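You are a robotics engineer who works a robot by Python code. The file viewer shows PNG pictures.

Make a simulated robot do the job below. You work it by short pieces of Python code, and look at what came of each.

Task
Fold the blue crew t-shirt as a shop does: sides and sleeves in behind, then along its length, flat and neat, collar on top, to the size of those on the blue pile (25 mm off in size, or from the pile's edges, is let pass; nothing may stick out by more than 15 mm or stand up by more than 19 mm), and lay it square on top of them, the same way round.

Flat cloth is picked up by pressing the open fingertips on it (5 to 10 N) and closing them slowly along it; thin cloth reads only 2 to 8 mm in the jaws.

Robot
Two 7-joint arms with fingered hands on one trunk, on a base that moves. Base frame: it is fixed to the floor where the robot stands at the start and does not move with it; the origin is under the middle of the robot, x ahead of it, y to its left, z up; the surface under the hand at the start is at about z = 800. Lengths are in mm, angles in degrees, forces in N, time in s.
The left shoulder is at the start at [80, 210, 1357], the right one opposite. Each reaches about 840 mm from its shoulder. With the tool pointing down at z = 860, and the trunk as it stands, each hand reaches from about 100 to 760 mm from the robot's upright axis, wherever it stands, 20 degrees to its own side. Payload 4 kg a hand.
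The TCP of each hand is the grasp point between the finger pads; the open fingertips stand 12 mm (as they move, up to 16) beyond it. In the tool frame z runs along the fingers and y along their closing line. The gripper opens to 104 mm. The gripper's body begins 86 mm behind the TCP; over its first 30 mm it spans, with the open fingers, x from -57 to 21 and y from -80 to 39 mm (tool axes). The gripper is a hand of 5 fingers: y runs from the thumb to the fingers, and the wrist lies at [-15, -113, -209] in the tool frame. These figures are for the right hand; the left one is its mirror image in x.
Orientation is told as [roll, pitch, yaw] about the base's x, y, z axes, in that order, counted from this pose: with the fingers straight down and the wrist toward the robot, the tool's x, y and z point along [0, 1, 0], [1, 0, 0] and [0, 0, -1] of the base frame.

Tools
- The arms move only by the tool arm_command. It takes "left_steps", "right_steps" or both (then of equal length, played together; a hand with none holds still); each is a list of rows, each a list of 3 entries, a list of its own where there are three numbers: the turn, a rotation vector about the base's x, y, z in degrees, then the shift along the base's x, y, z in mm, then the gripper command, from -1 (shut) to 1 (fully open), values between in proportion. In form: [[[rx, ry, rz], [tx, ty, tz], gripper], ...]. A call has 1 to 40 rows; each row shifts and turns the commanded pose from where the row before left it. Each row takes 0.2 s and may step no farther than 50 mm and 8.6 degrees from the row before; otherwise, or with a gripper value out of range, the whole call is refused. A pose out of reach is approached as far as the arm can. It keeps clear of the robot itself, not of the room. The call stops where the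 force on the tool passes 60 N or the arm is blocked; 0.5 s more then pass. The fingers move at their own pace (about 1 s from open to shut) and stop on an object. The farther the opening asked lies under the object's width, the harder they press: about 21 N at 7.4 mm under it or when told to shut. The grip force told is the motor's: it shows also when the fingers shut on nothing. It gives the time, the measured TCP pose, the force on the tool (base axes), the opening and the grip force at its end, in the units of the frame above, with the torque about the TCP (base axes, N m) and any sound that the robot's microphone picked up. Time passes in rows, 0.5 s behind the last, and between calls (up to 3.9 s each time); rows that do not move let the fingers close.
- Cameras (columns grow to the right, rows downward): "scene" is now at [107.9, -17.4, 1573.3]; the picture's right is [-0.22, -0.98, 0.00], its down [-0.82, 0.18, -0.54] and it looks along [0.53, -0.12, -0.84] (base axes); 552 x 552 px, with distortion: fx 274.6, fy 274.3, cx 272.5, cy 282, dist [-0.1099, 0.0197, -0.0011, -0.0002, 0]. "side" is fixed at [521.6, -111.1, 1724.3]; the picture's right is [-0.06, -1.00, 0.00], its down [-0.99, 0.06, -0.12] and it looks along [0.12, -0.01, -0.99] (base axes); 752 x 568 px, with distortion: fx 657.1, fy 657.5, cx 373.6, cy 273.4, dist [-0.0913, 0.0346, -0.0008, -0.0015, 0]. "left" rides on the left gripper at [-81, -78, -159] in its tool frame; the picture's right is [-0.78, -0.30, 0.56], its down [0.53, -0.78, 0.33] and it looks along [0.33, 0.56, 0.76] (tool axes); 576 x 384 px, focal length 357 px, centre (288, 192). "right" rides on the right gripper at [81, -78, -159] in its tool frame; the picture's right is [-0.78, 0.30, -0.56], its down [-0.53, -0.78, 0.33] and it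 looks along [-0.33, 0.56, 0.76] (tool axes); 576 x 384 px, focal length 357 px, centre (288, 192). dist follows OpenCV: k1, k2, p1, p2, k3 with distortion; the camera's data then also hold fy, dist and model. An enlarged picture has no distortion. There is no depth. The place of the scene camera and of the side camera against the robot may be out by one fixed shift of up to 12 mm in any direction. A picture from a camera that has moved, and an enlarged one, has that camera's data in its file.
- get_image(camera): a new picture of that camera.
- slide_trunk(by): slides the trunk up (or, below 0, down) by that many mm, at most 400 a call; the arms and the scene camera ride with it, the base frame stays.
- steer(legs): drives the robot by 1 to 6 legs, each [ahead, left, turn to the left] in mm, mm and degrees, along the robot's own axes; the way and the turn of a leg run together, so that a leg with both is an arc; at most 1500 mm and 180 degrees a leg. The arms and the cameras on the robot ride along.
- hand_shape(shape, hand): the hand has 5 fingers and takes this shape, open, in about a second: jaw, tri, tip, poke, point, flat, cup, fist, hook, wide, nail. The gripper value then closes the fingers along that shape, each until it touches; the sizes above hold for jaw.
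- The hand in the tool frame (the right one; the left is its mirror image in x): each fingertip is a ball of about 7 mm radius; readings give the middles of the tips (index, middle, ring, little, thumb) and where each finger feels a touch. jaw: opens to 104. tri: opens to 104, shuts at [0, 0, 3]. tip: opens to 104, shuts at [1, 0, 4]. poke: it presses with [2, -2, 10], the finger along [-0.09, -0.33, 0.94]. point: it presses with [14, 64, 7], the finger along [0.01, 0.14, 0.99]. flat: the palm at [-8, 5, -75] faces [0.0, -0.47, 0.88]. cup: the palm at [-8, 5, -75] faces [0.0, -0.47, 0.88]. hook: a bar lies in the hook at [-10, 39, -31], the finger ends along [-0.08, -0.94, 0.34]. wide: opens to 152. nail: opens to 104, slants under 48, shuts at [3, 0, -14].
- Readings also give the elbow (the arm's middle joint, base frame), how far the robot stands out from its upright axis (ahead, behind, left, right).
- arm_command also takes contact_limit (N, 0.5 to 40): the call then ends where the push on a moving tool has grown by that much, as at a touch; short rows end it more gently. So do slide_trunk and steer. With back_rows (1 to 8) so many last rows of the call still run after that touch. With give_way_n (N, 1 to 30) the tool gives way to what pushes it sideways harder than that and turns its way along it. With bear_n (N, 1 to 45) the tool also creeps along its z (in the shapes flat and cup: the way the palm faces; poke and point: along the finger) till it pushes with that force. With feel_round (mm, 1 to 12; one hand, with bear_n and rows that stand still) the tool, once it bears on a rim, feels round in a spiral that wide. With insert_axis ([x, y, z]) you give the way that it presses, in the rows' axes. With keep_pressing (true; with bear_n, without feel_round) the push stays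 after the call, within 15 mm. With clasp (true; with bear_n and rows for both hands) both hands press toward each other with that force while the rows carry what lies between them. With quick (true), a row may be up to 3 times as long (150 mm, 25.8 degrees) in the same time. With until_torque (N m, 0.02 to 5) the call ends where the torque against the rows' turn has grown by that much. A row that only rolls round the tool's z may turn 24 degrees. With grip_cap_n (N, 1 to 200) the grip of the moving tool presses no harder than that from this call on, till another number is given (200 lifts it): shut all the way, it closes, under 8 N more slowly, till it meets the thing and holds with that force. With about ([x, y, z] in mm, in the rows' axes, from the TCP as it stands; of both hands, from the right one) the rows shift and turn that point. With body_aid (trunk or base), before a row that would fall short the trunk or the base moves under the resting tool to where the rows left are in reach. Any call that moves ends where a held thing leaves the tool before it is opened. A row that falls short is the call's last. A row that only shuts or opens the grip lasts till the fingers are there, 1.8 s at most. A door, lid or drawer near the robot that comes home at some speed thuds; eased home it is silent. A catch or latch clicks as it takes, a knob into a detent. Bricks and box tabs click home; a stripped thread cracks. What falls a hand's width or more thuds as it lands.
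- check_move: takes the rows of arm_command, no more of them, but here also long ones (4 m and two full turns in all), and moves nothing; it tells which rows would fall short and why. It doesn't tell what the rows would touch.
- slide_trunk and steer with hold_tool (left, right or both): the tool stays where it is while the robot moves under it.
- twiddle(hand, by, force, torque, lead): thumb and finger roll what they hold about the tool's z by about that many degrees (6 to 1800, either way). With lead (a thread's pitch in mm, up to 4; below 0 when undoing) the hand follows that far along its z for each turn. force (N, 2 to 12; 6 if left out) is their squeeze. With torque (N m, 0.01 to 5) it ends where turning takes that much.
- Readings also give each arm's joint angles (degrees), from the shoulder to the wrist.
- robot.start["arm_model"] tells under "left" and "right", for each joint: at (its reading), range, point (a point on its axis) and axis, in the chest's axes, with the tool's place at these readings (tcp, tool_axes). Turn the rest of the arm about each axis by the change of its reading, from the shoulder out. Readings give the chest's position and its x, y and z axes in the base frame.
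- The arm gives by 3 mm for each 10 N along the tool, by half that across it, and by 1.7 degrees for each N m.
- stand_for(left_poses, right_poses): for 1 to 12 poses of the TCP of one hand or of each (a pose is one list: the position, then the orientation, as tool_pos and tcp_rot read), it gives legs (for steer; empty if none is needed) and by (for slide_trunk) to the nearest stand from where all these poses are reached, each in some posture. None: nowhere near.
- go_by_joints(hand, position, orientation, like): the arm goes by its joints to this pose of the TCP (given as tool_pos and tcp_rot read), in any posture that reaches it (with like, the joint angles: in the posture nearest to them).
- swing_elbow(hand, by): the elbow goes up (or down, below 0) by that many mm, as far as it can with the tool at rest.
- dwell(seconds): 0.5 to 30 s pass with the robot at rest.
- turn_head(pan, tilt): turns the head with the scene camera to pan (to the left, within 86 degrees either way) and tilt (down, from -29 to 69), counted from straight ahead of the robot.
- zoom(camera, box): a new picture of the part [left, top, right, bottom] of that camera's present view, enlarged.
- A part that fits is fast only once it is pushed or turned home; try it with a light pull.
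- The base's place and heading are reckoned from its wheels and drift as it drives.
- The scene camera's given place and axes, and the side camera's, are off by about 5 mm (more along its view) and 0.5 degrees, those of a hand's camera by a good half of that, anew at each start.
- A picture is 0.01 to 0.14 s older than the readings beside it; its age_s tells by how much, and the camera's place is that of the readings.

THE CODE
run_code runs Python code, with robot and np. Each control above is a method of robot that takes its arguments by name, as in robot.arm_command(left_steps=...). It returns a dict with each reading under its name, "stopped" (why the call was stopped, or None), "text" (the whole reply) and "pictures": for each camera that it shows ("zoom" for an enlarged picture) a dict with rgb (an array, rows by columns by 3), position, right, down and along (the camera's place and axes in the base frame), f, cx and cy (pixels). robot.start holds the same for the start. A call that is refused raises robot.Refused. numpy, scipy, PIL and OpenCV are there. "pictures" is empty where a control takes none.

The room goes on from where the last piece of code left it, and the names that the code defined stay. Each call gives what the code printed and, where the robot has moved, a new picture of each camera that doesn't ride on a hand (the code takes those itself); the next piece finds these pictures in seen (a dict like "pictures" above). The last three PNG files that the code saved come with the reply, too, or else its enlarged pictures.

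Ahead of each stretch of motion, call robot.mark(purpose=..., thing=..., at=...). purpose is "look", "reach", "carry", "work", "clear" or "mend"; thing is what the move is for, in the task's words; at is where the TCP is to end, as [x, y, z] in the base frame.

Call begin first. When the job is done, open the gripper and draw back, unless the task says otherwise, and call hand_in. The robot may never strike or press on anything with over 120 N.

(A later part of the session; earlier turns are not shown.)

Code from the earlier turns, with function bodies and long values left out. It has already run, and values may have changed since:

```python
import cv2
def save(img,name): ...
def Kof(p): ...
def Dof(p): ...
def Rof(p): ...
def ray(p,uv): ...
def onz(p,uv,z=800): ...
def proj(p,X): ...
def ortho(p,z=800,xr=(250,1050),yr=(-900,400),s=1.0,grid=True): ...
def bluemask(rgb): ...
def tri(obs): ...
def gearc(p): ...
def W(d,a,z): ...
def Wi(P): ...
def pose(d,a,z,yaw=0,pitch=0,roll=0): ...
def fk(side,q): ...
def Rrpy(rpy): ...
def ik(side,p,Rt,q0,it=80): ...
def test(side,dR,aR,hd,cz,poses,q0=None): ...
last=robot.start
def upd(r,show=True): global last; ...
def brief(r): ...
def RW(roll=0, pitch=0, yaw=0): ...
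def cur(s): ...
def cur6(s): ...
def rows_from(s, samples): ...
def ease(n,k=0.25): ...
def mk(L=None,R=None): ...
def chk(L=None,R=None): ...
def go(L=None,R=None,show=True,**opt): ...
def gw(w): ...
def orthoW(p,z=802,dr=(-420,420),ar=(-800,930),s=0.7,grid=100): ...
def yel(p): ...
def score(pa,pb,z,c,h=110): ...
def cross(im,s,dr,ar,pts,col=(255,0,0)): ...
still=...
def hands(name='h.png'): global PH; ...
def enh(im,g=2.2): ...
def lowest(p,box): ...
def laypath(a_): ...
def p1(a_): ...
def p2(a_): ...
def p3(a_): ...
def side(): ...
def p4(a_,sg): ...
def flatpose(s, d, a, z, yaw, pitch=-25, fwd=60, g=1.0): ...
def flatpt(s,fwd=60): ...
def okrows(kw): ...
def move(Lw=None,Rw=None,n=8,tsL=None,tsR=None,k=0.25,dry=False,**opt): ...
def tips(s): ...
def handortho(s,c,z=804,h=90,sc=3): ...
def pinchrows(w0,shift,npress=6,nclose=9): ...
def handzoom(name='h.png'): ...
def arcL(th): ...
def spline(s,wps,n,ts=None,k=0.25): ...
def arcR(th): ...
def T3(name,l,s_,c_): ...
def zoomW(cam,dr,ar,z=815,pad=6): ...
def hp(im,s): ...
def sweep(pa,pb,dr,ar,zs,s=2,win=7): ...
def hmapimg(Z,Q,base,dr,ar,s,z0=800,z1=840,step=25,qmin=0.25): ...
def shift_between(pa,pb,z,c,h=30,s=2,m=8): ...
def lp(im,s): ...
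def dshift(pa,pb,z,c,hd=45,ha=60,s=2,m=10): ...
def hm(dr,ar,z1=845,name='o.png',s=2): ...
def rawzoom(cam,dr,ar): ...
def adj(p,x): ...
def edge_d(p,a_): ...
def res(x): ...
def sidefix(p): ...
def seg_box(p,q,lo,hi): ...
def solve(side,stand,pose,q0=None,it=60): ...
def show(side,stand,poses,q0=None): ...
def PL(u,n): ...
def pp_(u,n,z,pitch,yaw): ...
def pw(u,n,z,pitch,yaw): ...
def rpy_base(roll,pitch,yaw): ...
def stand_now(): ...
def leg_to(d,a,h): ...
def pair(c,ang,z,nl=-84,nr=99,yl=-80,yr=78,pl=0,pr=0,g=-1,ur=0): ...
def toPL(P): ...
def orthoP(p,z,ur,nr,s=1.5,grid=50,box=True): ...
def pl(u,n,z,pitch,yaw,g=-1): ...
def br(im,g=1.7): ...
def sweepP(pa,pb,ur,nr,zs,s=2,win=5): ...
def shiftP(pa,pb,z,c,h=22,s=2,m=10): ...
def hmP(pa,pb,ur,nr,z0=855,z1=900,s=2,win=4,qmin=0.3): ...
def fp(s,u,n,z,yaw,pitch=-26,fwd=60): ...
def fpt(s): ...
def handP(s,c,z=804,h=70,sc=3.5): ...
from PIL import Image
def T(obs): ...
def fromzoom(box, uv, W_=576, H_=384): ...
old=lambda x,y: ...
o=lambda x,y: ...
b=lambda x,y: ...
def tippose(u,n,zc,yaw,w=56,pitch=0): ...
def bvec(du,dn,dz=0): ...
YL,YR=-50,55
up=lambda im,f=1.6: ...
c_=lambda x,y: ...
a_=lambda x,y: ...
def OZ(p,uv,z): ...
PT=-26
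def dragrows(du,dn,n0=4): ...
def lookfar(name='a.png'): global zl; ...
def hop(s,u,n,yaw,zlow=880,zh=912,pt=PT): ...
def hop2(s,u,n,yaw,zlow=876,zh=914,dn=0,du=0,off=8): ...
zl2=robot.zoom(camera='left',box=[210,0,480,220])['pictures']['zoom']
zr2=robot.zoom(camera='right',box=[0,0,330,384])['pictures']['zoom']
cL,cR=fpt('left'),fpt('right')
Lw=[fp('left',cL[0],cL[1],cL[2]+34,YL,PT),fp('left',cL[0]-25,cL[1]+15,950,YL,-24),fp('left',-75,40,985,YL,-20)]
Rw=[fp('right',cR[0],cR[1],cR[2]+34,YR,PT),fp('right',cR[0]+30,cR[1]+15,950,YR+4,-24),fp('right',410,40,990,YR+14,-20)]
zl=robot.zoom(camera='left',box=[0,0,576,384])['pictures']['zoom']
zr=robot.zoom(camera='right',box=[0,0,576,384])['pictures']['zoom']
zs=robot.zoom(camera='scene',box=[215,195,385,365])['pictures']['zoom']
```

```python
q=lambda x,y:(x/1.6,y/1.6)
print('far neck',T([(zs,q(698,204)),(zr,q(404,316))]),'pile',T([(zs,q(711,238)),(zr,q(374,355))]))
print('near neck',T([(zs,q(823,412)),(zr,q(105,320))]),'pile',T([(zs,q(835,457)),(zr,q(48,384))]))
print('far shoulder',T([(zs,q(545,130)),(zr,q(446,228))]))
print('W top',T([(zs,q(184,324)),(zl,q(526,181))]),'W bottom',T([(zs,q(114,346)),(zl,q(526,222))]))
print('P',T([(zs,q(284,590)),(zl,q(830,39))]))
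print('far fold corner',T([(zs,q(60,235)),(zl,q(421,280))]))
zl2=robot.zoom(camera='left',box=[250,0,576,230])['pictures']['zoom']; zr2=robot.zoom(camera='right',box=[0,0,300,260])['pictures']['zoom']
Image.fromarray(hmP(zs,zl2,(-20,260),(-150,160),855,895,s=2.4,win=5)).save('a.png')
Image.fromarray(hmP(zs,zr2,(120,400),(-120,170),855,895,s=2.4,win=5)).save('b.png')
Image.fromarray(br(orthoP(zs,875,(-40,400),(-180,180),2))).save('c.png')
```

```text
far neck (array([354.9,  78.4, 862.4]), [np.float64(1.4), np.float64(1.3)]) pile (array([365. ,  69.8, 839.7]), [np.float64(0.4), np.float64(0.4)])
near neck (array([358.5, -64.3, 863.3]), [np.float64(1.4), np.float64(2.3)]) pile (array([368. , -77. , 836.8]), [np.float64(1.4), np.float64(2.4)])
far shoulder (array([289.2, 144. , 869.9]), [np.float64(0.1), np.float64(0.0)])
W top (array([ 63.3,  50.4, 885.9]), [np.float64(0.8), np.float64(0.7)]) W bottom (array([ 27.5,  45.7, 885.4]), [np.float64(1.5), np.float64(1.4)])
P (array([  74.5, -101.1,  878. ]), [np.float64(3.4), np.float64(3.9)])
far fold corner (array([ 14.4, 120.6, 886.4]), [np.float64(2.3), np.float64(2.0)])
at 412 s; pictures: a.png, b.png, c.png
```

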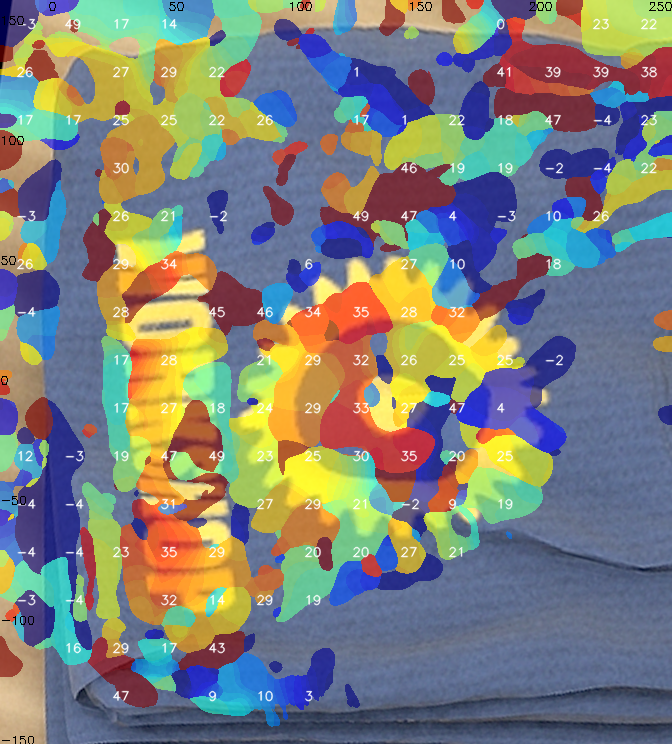

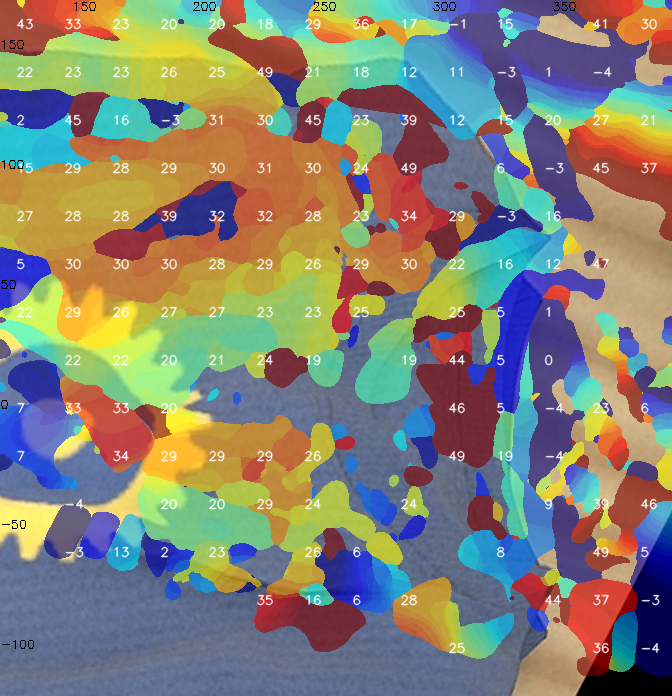

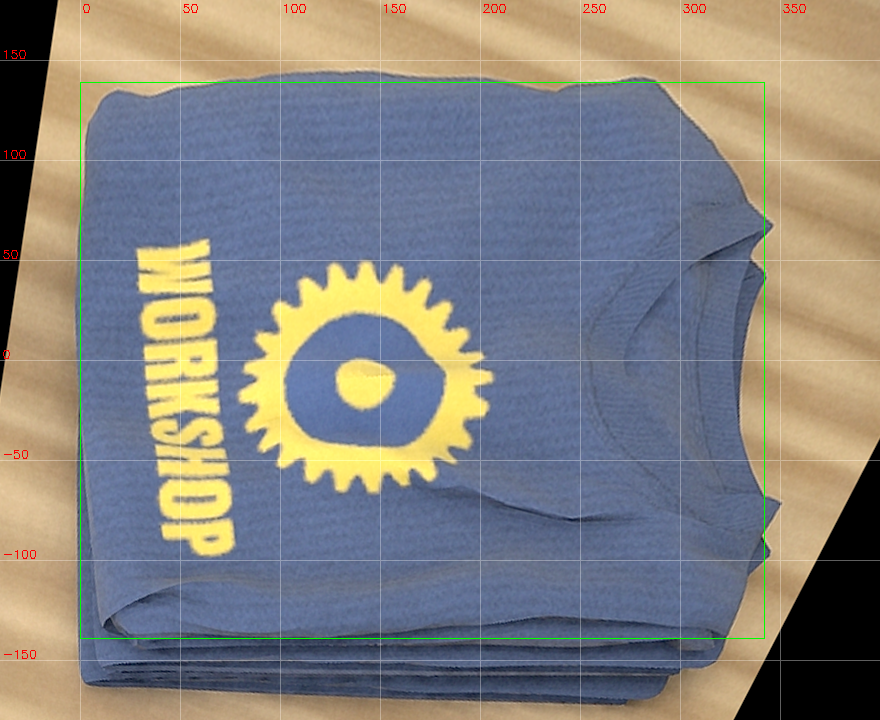

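```python
Lw=[fp('left',-150,-30,1050,-45,-22)]; Rw=[fp('right',450,-70,1055,YR+5,-22)]
robot.mark(purpose='clear',thing='hands clear of the blue pile',at=list(map(float,W(*Rw[-1][:3]))))
r=move(Lw,Rw,n=7)
zs2=robot.zoom(camera='scene',box=[215,195,385,365])['pictures']['zoom']; Image.fromarray(up(zs2['rgb'],1.6)).save('a.png')
zl=robot.zoom(camera='left',box=[200,0,576,250])['pictures']['zoom']; Image.fromarray(up(zl['rgb'])).save('b.png')
print(shiftP(zs,zs2,880,(140,-10),40),shiftP(zs,zs2,870,(320,-40),30))
```

```text
t 414.3 stopped None base [179.5, -778.8, -7.6] chest [180.9, -778.0, 1218.8]
  left dAz [-119.1  -88.2  992.7] rot [0.0, -21.9, -56.1] F [-3.1, 1.8, 0.8] w 96.0 g 0.0 q [  53.   15.   -4.  118.   72. -115.  -53.] elb [-367. -106.  923.]
  right dAz [  34.5 -720.3  997.8] rot [0.5, -21.9, 49.4] F [2.0, 2.0, -1.2] w 0.0 g 0.1 q [  53.   46.  -12.   73.   74. -110.  -69.] elb [-250. -734.  994.]
(0.96, 0.0, -0.0) (0.94, 0.0, -0.0)
at 414 s; pictures: scene, side, a.png, b.png
```

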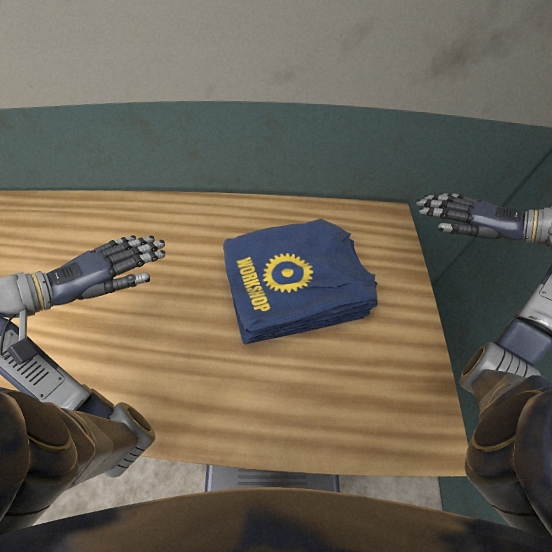

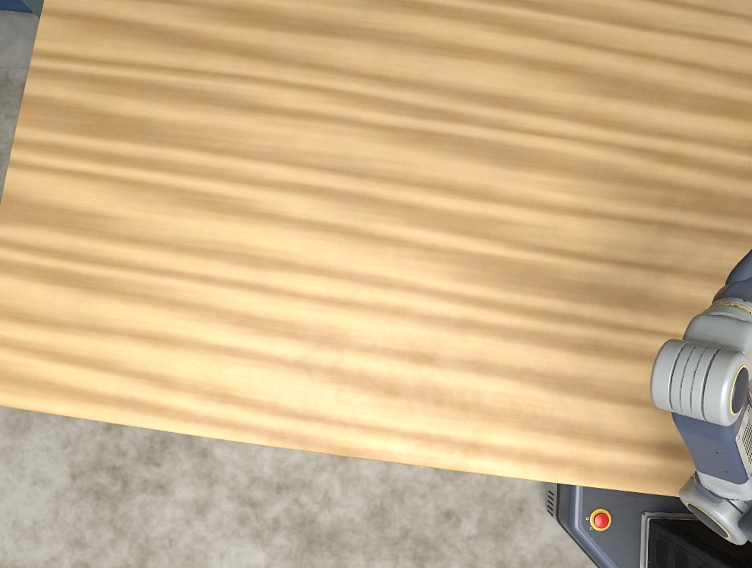

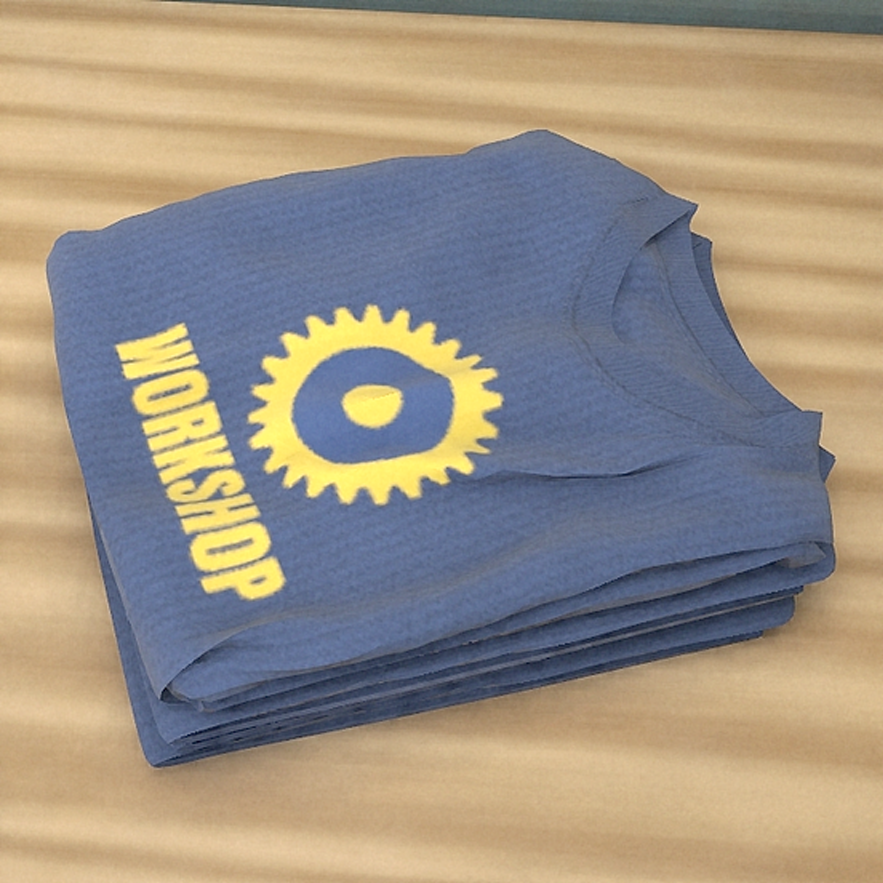

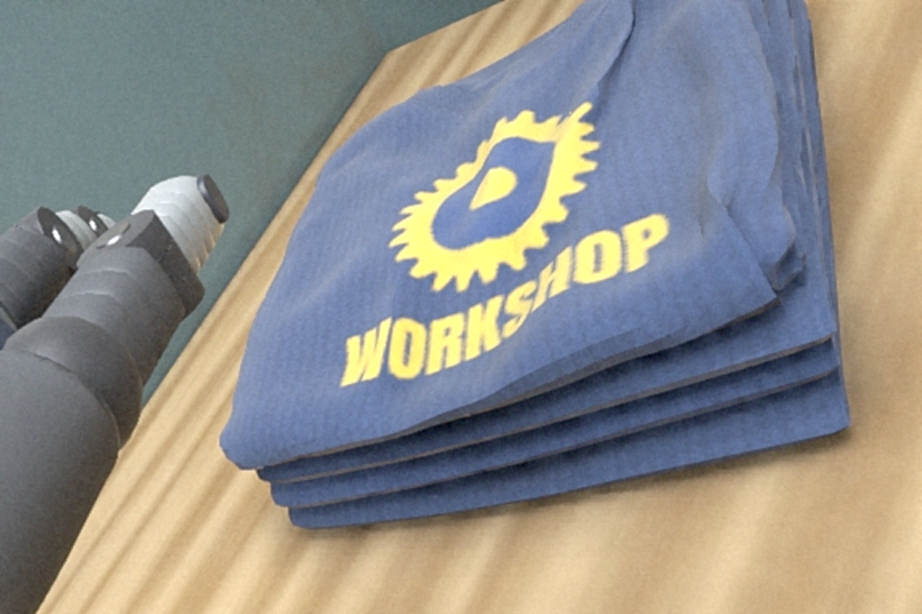

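```python
zc=robot.zoom(camera='left',box=[400,20,560,160])['pictures']['zoom']; za=robot.zoom(camera='scene',box=[228,290,288,350])['pictures']['zoom']
Image.fromarray(hmP(za,zc,(-10,140),(-150,-20),855,895,s=4,win=4)).save('a.png')
print('corner',T([(zs2,q(160,695)),(zl,q(780,300))]),'flap',T([(zs2,q(258,626)),(zl,q(709,170))]),'P',T([(zs2,q(284,590)),(zl,q(665,217))]),'P foot',T([(zs2,q(207,598)),(zl,q(650,262))]))
print('gear hub',T([(zs2,q(373,407)),(zl,q(493,187))]))
Image.fromarray(np.hstack([br(za['rgb'])[:384],br(zc['rgb'])])).save('b.png')
```

```text
corner (array([  11.3, -134.4,  874.4]), [np.float64(4.1), np.float64(6.0)]) flap (array([  57.5, -124.6,  903.3]), [np.float64(0.9), np.float64(1.3)]) P (array([  75. , -100.3,  878.9]), [np.float64(1.7), np.float64(2.1)]) P foot (array([ 40.9, -97.6, 885. ]), [np.float64(0.8), np.float64(1.1)])
gear hub (array([138.7, -22.5, 888.7]), [np.float64(1.0), np.float64(1.0)])
at 414 s; pictures: a.png, b.png
```

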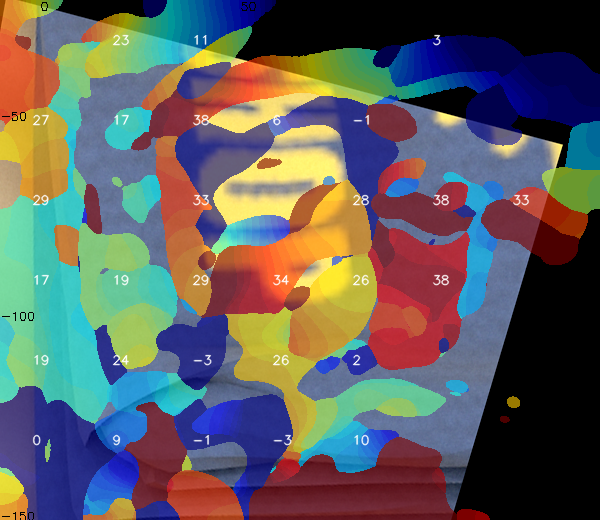

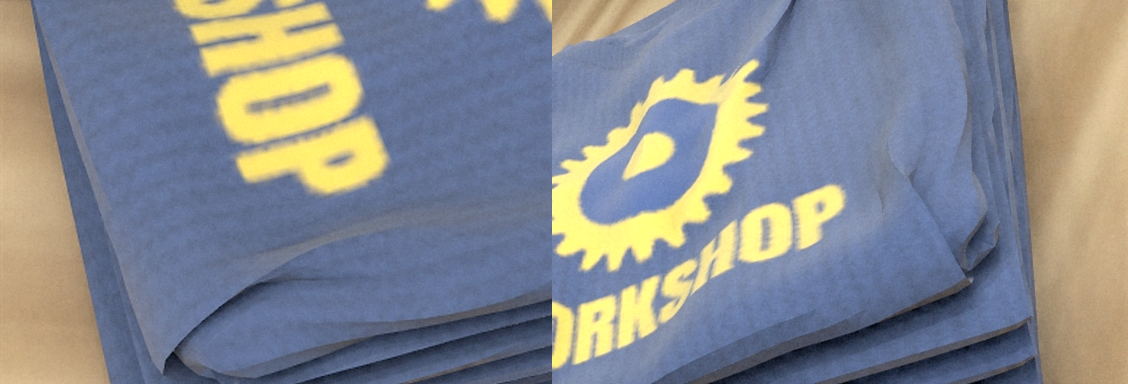

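```python
pr=robot.get_image(camera='right')['pictures']['right']
X=np.array([W(*PL(57,-120),890)]); uv=proj(pr,X)[0]; print(uv,toPL(Wi(pr['position'])),toPL(Wi(zc['position'])))
pl_=robot.get_image(camera='left')['pictures']['left']; uvl=proj(pl_,X)[0]; print(uvl)
zc=robot.zoom(camera='left',box=[int(uvl[0]-54),max(0,int(uvl[1]-46)),int(uvl[0]+54),int(uvl[1]+46)])['pictures']['zoom']
za=robot.zoom(camera='scene',box=[236,298,286,348])['pictures']['zoom']
def st_(im):
    g=im.astype(np.float32); lo,hi=np.percentile(g[...,2],[1,90]); return np.clip((g-lo*0.6)/(hi-lo*0.6)*215,0,255).astype(np.uint8)
Image.fromarray(cv2.resize(st_(zc['rgb']),None,fx=1.8,fy=1.8,interpolation=cv2.INTER_CUBIC)).save('a.png')
Image.fromarray(cv2.resize(st_(za['rgb']),None,fx=1.6,fy=1.6,interpolation=cv2.INTER_CUBIC)).save('b.png')
Image.fromarray(up(pr['rgb'])).save('c.png')
```

```text
[-20.  -37.9] [[ 499.7 -250.3 1117.2]] [[-260.8 -182.5 1111.2]]
[488.  83.]
at 414 s; pictures: a.png, b.png, c.png
```

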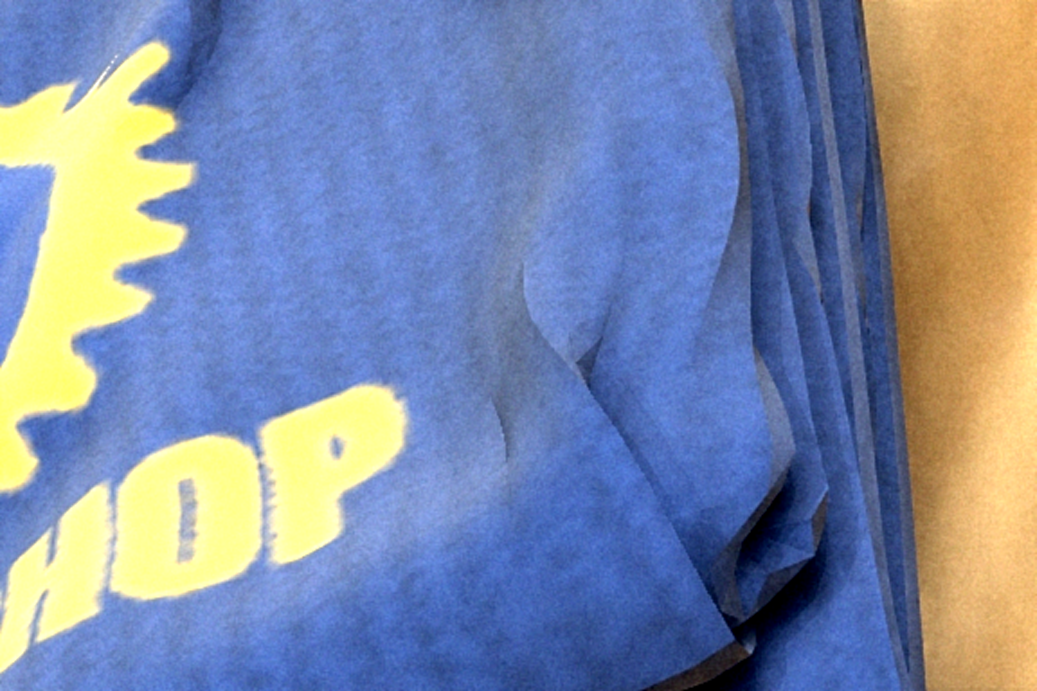

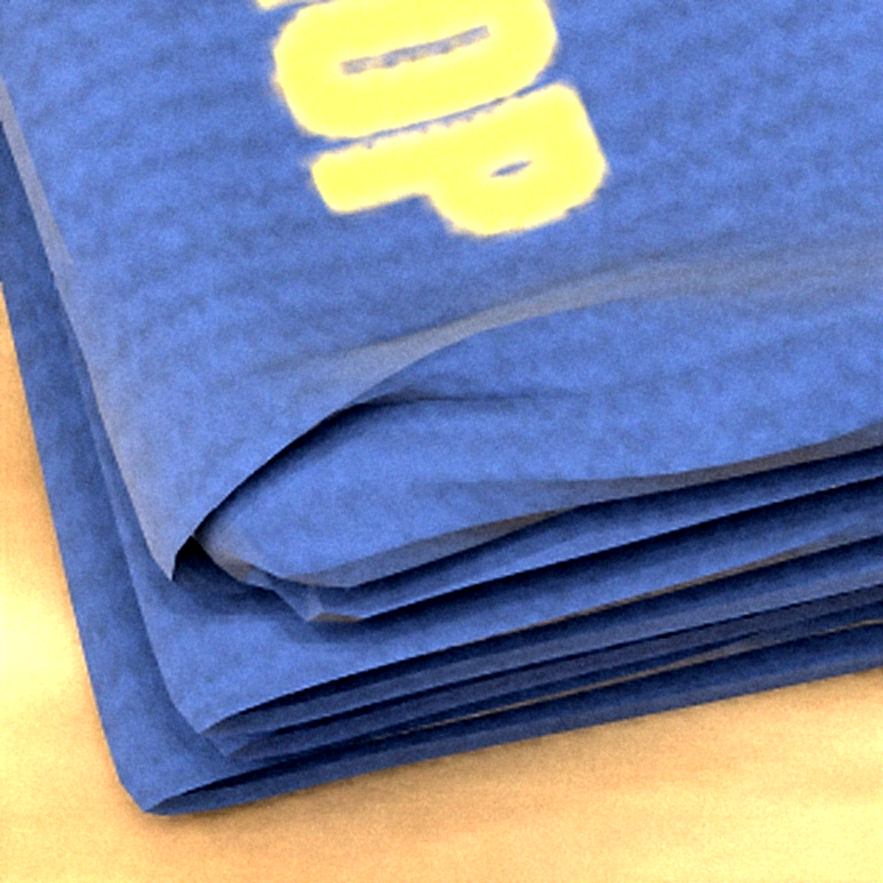

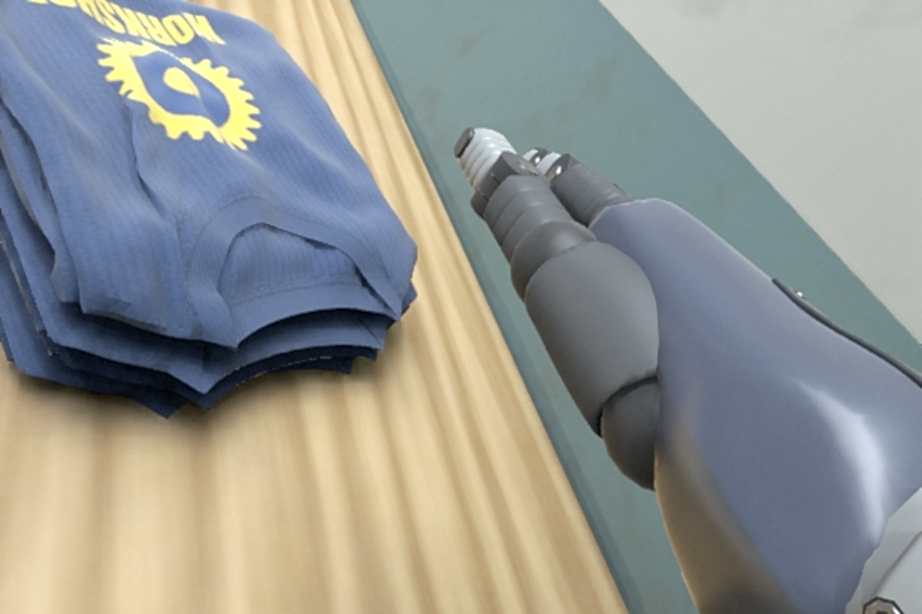

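```python
c_=lambda x,y:(x/1.8,y/1.8)
print('junction',T([(za,q(355,404)),(zc,c_(578,366))]))
print('crease end',T([(za,q(520,322)),(zc,c_(524,275))]))
print('corner',T([(za,q(173,581)),(zc,c_(752,654))]),T([(za,q(178,550)),(zc,c_(736,640))]))
print('P hole',T([(za,q(510,168)),(zc,c_(338,447))]),'P foot',T([(za,q(335,213)),(zc,c_(340,535))]))
print('lower half corner',T([(za,q(325,618)),(zc,c_(815,555))]))
# crest curve: intersect the scene's crest line with rays of the left camera's crest points
S=np.array([(178,550),(230,495),(290,445),(355,402),(420,360),(480,332),(520,322),(600,302)],float); S=np.array([np.interp(np.linspace(0,7,200),range(8),S[:,k]) for k in (0,1)]).T
for p_ in [(700,580),(660,500),(620,432),(578,370),(540,330),(524,280)]:
    res=[T([(za,q(*s)),(zc,c_(*p_))]) for s in S]; i=int(np.argmin([sum(x[1]) for x in res])); print(p_,res[i])
```

```text
junction (array([  37.2, -128.1,  899.5]), [np.float64(3.3), np.float64(3.7)])
crease end (array([  59. , -122.8,  899.4]), [np.float64(3.9), np.float64(4.2)])
corner (array([  11.1, -135.4,  873.3]), [np.float64(10.7), np.float64(12.4)]) (array([  12.4, -133.5,  875.4]), [np.float64(15.7), np.float64(17.8)])
P hole (array([ 64.6, -94.1, 881.4]), [np.float64(6.5), np.float64(6.4)]) P foot (array([ 41.4, -96.1, 884.9]), [np.float64(5.6), np.float64(5.7)])
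lower half corner (array([  28.4, -142.6,  869.5]), [np.float64(6.9), np.float64(7.9)])
(700, 580) (array([  12.7, -134.6,  883.8]), [np.float64(4.1), np.float64(4.8)])
(660, 500) (array([  17.3, -134.1,  892.3]), [np.float64(0.1), np.float64(0.2)])
(620, 432) (array([  24.5, -132. ,  897.7]), [np.float64(0.1), np.float64(0.3)])
(578, 370) (array([  33.8, -129.2,  901. ]), [np.float64(0.3), np.float64(0.1)])
(540, 330) (array([  43.7, -125.5,  901.2]), [np.float64(0.1), np.float64(0.2)])
(524, 280) (array([  50.1, -125. ,  904.3]), [np.float64(0.3), np.float64(0.1)])
at 414 s; pictures: none, as the robot has not moved
```

```python
st=list(stand_now())+[last['chest position'][2]]
Y2=62
Rw=[fp('right',300,-150,1010,YR+5,-24),fp('right',90,-140,935,Y2,PT),fp('right',58,-140,905,Y2,PT),fp('right',58,-147,875,Y2,PT),fp('right',140,-147,875,Y2,PT)]
show('right',st,Rw,np.array(last['right_joint angles']))
move(None,Rw,n=20,dry=True)
for w_ in Rw[2:]: print(np.round(np.array(w_[:3])+Rrpy(w_[3:6])@np.array([81,-78,-159.])), np.round(toPL(np.array(w_[:3])+np.array(last['right_fingertips'])@Rrpy(w_[3:6]).T)).tolist())
print(last['stands out'])
zr=robot.zoom(camera='right',box=[0,0,280,270])['pictures']['zoom']
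Image.fromarray(hmP(zs2,zr,(100,400),(-160,170),855,905,s=2.4,win=5)).save('a.png'); Image.fromarray(up(zr['rgb'],1.8)).save('b.png')
```

```text
r [ -87 -601  952    0  -24   60] err 0 mg 6 body 97 [  73   13  -30  110   75 -109  -64] elb [-368 -631  922] wr [-168 -772 1097]
r [-140 -397  876    0  -26   62] err 0 mg 26 body 0 [ 34 -26 -22 121  51 -80 -76] elb [-505 -508  955] wr [-218 -575 1014]
r [-150 -367  846    0  -26   62] err 0 mg 30 body 12 [ 20 -28 -18 117  52 -66 -76] elb [-527 -538  961] wr [-228 -545  984]
r [-157 -369  816    0  -26   62] err 0 mg 35 body 32 [ 12 -28 -12 112  56 -60 -80] elb [-535 -558  963] wr [-235 -547  954]
r [-131 -447  816    0  -26   62] err 0 mg 38 body 47 [  4 -22  10 109  66 -73 -84] elb [-505 -572  946] wr [-209 -625  954]
NOT MOVED, rows 20 every row is in reach
right fingertips at the last pose, as now bent (base frame): [[533.0, -848.0, 880.0], [558.0, -853.0, 880.0], [569.0, -875.0, 881.0], [570.0, -909.0, 882.0], [482.0, -864.0, 883.0]]
[-287. -452.  954.] [[16.0, -119.0, 909.0], [23.0, -96.0, 909.0], [46.0, -88.0, 911.0], [80.0, -91.0, 911.0], [26.0, -172.0, 913.0]]
[-294. -454.  924.] [[16.0, -126.0, 879.0], [23.0, -103.0, 879.0], [46.0, -95.0, 881.0], [80.0, -98.0, 881.0], [26.0, -179.0, 883.0]]
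[-269. -532.  924.] [[98.0, -126.0, 879.0], [105.0, -103.0, 879.0], [128.0, -95.0, 881.0], [162.0, -98.0, 881.0], [108.0, -179.0, 883.0]]
[570.0, 270.0, 470.0, 600.0]
at 414 s; pictures: scene, side, a.png, b.png
```

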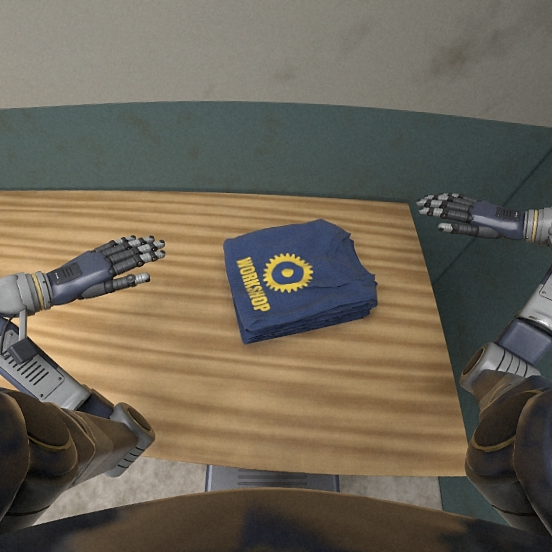

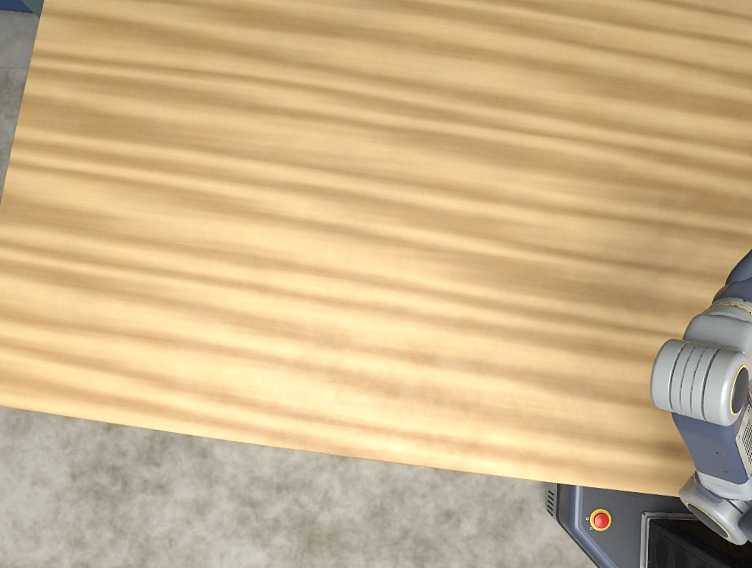

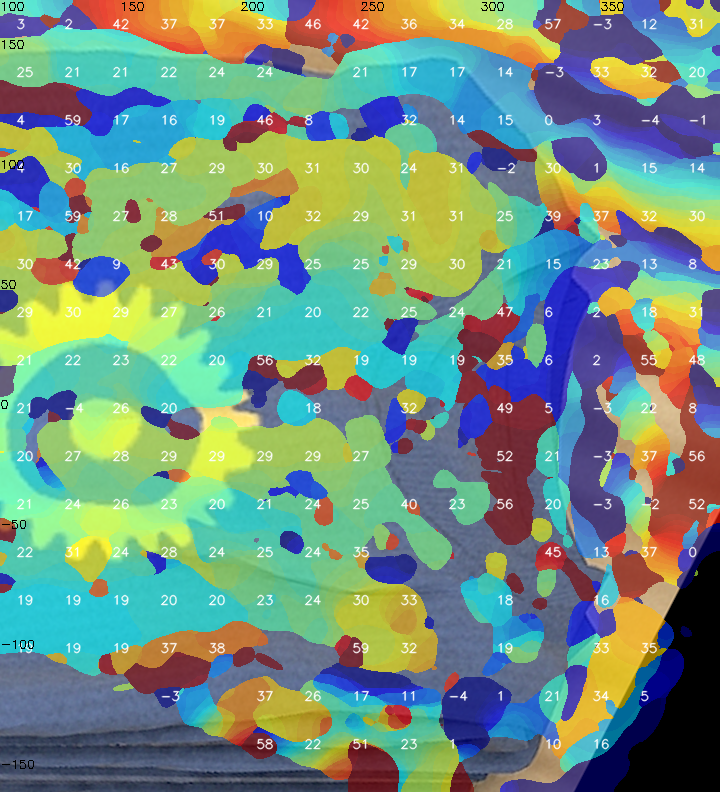

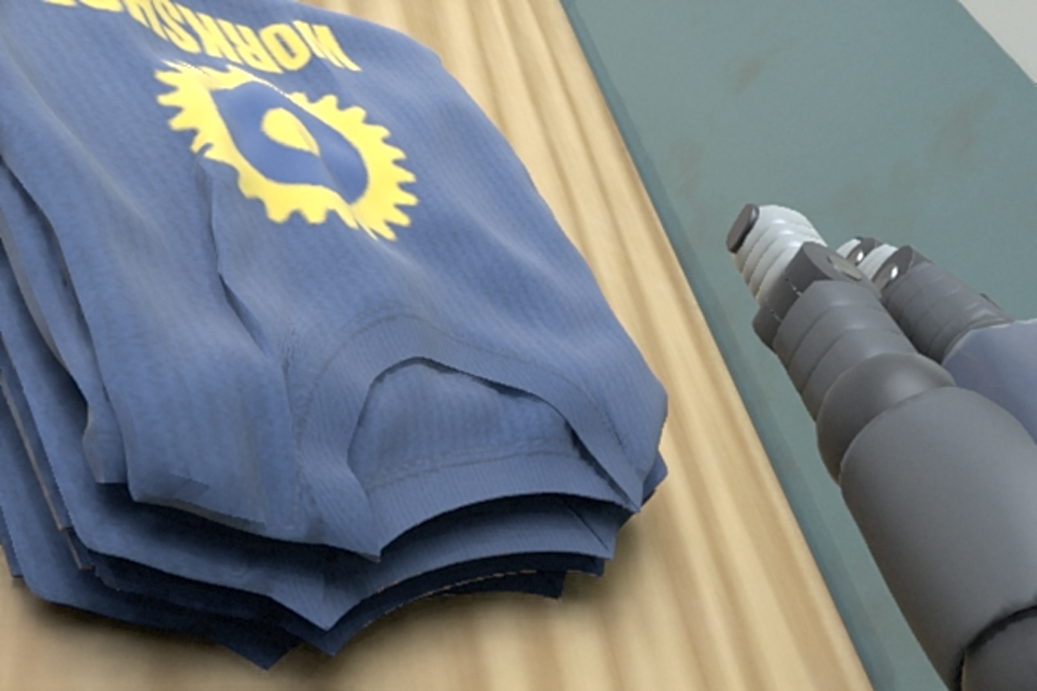

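```python
Y2=60
Rw=[fp('right',330,-120,1005,YR+5,-24),fp('right',110,-136,940,Y2,PT),fp('right',61,-138,912,Y2,PT),fp('right',59,-142,892,Y2,PT),fp('right',58,-147,874,Y2,PT)]
robot.mark(purpose='work',thing='press the pleat at the near fold corner of the blue crew t-shirt flat',at=list(map(float,W(*Rw[-1][:3]))))
r=move(None,Rw,n=16,tsR=[0,2.5,6.5,8.3,9.5,11])
if r is not None:
    upd(robot.arm_command(right_steps=still(1.0,18),bear_n=18)); print(fpt('right'))
    zc=robot.zoom(camera='left',box=[420,30,556,140])['pictures']['zoom']; Image.fromarray(up(zc['rgb'])).save('a.png')
    Rw=hop2('right',150,-143,Y2,zlow=874,dn=-6,off=10)
    robot.mark(purpose='work',thing='press the near edge of the blue crew t-shirt flat',at=list(map(float,W(*fp('right',150,-143,866,Y2,PT)[:3]))))
    r=move(None,Rw,n=9); print(fpt('right'))
    upd(robot.arm_command(right_steps=still(1.0,14),bear_n=18)); print(fpt('right'))
    zc=robot.zoom(camera='left',box=[434,37,542,129])['pictures']['zoom']
    za=robot.zoom(camera='scene',box=[236,298,286,348])['pictures']['zoom']
    Image.fromarray(cv2.resize(st_(zc['rgb']),None,fx=1.8,fy=1.8,interpolation=cv2.INTER_CUBIC)).save('b.png')
    Image.fromarray(cv2.resize(st_(za['rgb']),None,fx=1.6,fy=1.6,interpolation=cv2.INTER_CUBIC)).save('c.png')
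```

```text
t 419.3 stopped None base [179.5, -778.8, -7.6] chest [180.5, -777.1, 1219.0]
  left dAz [-119.4  -87.5  992.6] rot [0.0, -21.9, -56.0] F [-3.0, 0.3, 1.5] w 96.0 g 0.0 q [  53.   15.   -4.  118.   72. -115.  -53.] elb [-366. -107.  923.]
  right dAz [-158.5 -367.9  815.1] rot [-0.3, -25.9, 49.0] F [1.3, 2.2, -0.9] w 0.0 g 0.1 q [  73.  -49.  -33.  113.   36.  -88. -111.] elb [-467. -357. 1034.]
t 423.5 stopped None base [179.5, -778.8, -7.6] chest [179.6, -776.9, 1219.1]
  left dAz [-120.2  -87.4  992.9] rot [0.1, -21.9, -56.0] F [-4.1, 1.0, 1.2] w 96.0 g 0.1 q [  53.   15.   -4.  118.   72. -115.  -53.] elb [-366. -107.  923.]
  right dAz [-156.5 -366.8  804.2] rot [-1.5, -28.8, 49.6] F [3.1, 1.8, 17.8] w 96.0 g 0.0 q [  73.  -47.  -31.  109.   41.  -88. -114.] elb [-466. -362. 1027.]
[  58.1 -148.4  865.2]
t 425.7 stopped None base [179.5, -778.8, -7.6] chest [180.6, -777.2, 1219.3]
  left dAz [-119.3  -87.6  992.7] rot [0.0, -21.9, -56.0] F [-3.5, 1.7, 1.0] w 96.0 g 0.1 q [  53.   15.   -4.  118.   72. -115.  -53.] elb [-366. -107.  924.]
  right dAz [-127.3 -456.1  815.9] rot [1.2, -23.5, 49.1] F [2.9, 1.0, 1.7] w 0.0 g 0.1 q [  81.  -30.  -37.  110.   41. -100. -100.] elb [-422. -418.  967.]
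[ 149.8 -142.7  873.8]
t 429.1 stopped None base [179.5, -778.8, -7.6] chest [179.9, -776.8, 1219.3]
  left dAz [-119.9  -87.3  992.7] rot [0.1, -21.9, -56.0] F [-4.1, 0.9, 1.2] w 96.0 g 0.0 q [  53.   15.   -4.  118.   72. -115.  -53.] elb [-366. -107.  923.]
  right dAz [-126.9 -454.8  809.1] rot [0.5, -25.9, 49.2] F [4.8, 3.3, 18.4] w 0.0 g 0.1 q [  81.  -30.  -36.  107.   44.  -99. -103.] elb [-421. -419.  966.]
[ 150.  -144.1  868.4]
at 430 s; pictures: scene, side, a.png, b.png, c.png
```

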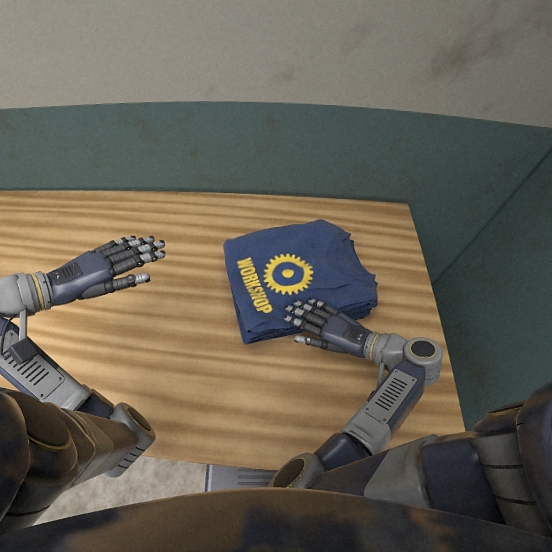

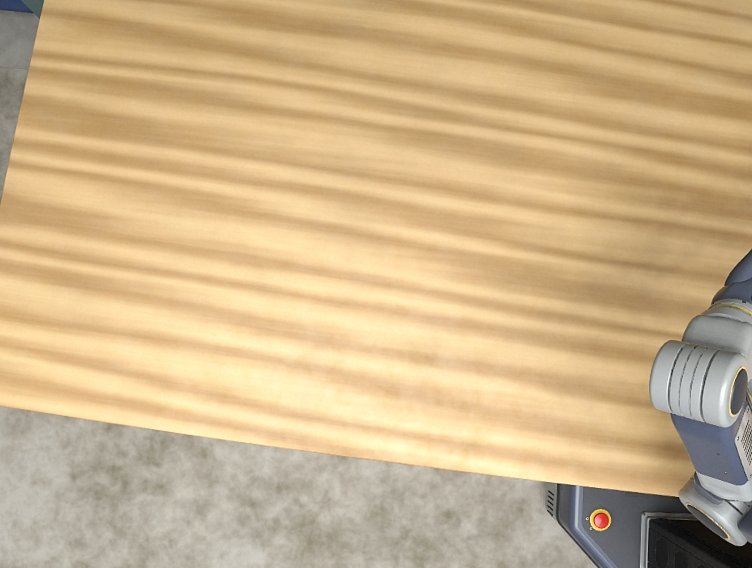

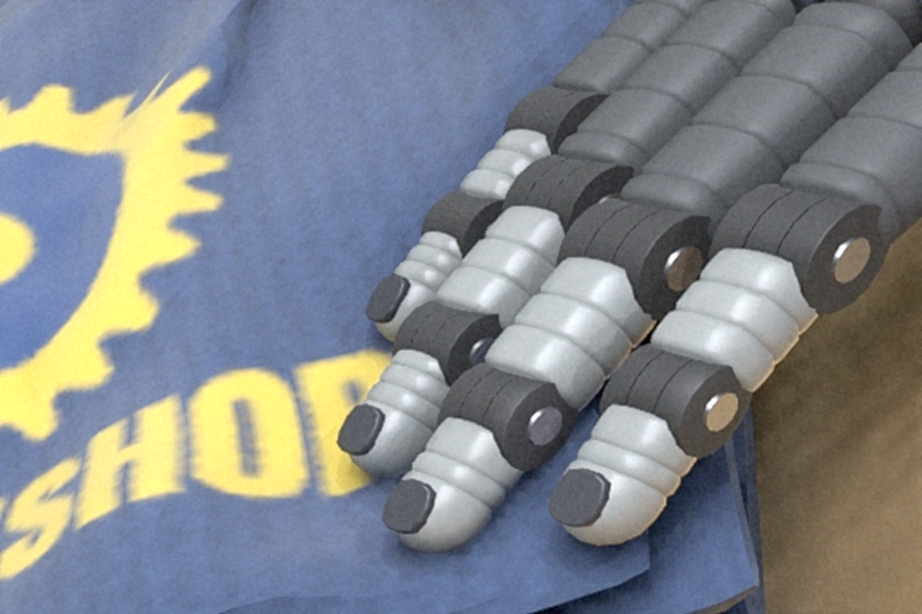

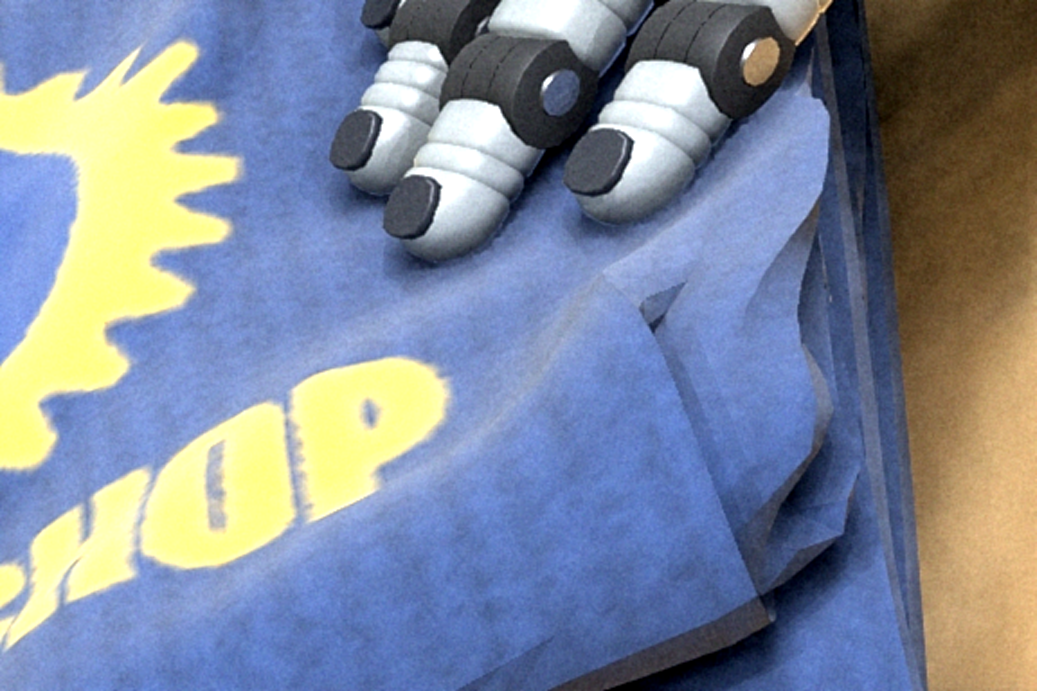

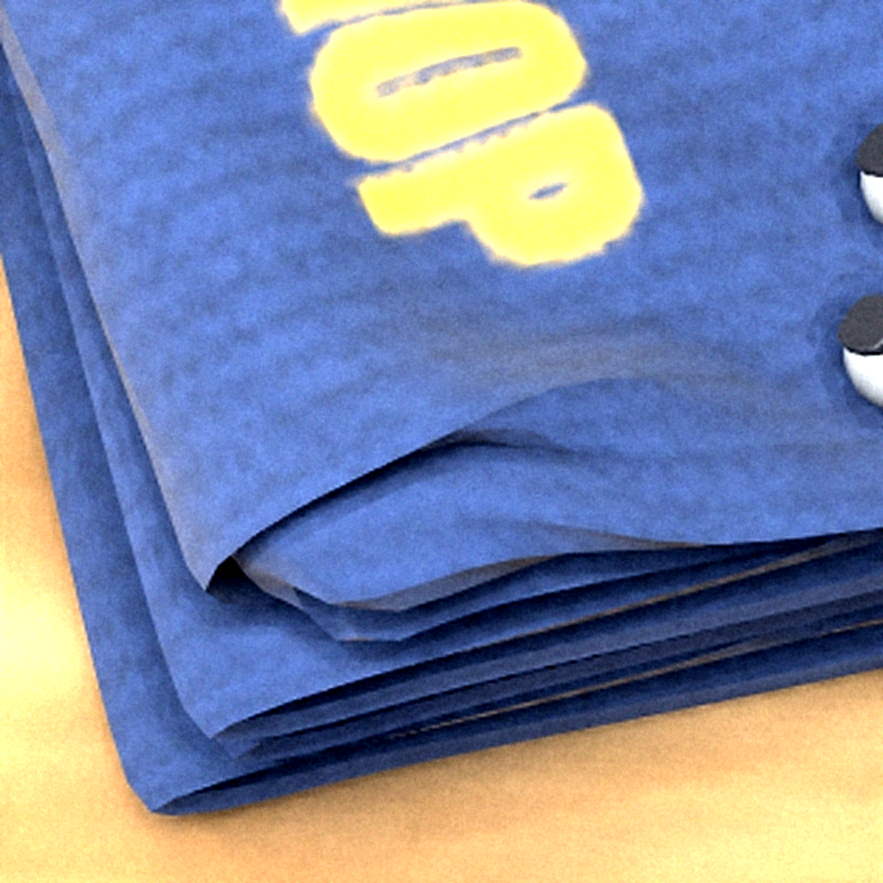

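```python
print('junction',T([(za,q(458,437)),(zc,c_(647,320))]))
print('crease end',T([(za,q(620,378)),(zc,c_(603,275))]))
print('corner',T([(za,q(207,592)),(zc,c_(772,620))]))
print('P hole',T([(za,q(548,190)),(zc,c_(370,412))]),'P foot',T([(za,q(385,237)),(zc,c_(378,490))]))
print('lower half corner',T([(za,q(400,638)),(zc,c_(843,535))]))
print('pile corner',T([(za,q(213,737)),(zs,q(168,740))]) if False else '')
S=np.array([(207,588),(232,553),(300,510),(380,470),(458,435),(540,400),(620,378),(680,378)],float); S=np.array([np.interp(np.linspace(0,7,200),range(8),S[:,k]) for k in (0,1)]).T
for p_ in [(735,545),(700,455),(672,380),(647,322),(625,293),(603,275)]:
    res=[T([(za,q(*s)),(zc,c_(*p_))]) for s in S]; i=int(np.argmin([sum(x[1]) for x in res])); print(p_,res[i])
```

```text
junction (array([  47.7, -133.8,  893.5]), [np.float64(6.1), np.float64(6.4)])
crease end (array([  69.4, -128.2,  886.8]), [np.float64(5.1), np.float64(5.1)])
corner (array([  14. , -138. ,  872.9]), [np.float64(10.2), np.float64(11.5)])
P hole (array([ 67.8, -98.4, 881. ]), [np.float64(6.1), np.float64(5.8)]) P foot (array([  45.9, -100.9,  884.5]), [np.float64(5.0), np.float64(4.9)])
lower half corner (array([  36.4, -145. ,  862.6]), [np.float64(5.6), np.float64(6.2)])
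pile corner 
(735, 545) (array([  14.8, -139.2,  883.3]), [np.float64(0.0), np.float64(0.0)])
(700, 455) (array([  20.9, -138.6,  892.1]), [np.float64(0.1), np.float64(0.1)])
(672, 380) (array([  29.7, -137.6,  896.6]), [np.float64(0.0), np.float64(0.0)])
(647, 322) (array([  39.5, -136. ,  898.4]), [np.float64(0.1), np.float64(0.1)])
(625, 293) (array([  48.1, -133.8,  897.2]), [np.float64(0.0), np.float64(0.0)])
(603, 275) (array([  57.4, -131. ,  894.4]), [np.float64(0.1), np.float64(0.1)])
at 430 s; pictures: none, as the robot has not moved
```

```python
zb=robot.zoom(camera='scene',box=[270,290,330,350])['pictures']['zoom']
tp=np.array(tips('right')); X=np.array([W(*t) for t in tp]); print(np.round(toPL(tp),1))
ims=[]
for p_,f_ in ((zc,1.8),(zb,1.5)):
    im=cv2.resize(br(p_['rgb']),None,fx=f_,fy=f_,interpolation=cv2.INTER_CUBIC)
    for x,xx in zip(proj(p_,X),X): cv2.circle(im,(int(x[0]*f_),int(x[1]*f_)),int(f_*8/np.linalg.norm(xx-np.array(p_['position']))*p_['f']),(255,0,0),1)
    ims.append(im); print(np.round(proj(p_,X)*f_))
Image.fromarray(ims[0]).save('a.png');Image.fromarray(ims[1]).save('b.png')
```

```text
[[ 108.3 -123.1  872.9]
 [ 117.   -98.8  873.2]
 [ 140.7  -91.4  873.3]
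 [ 174.   -95.4  874.4]
 [ 117.  -175.2  877. ]]
[[ 574.  201.]
 [ 385.  241.]
 [ 334.  170.]
 [ 359.   34.]
 [1020.  -50.]]
[[239. 361.]
 [247. 219.]
 [369. 149.]
 [564. 121.]
 [388. 631.]]
at 430 s; pictures: a.png, b.png
```

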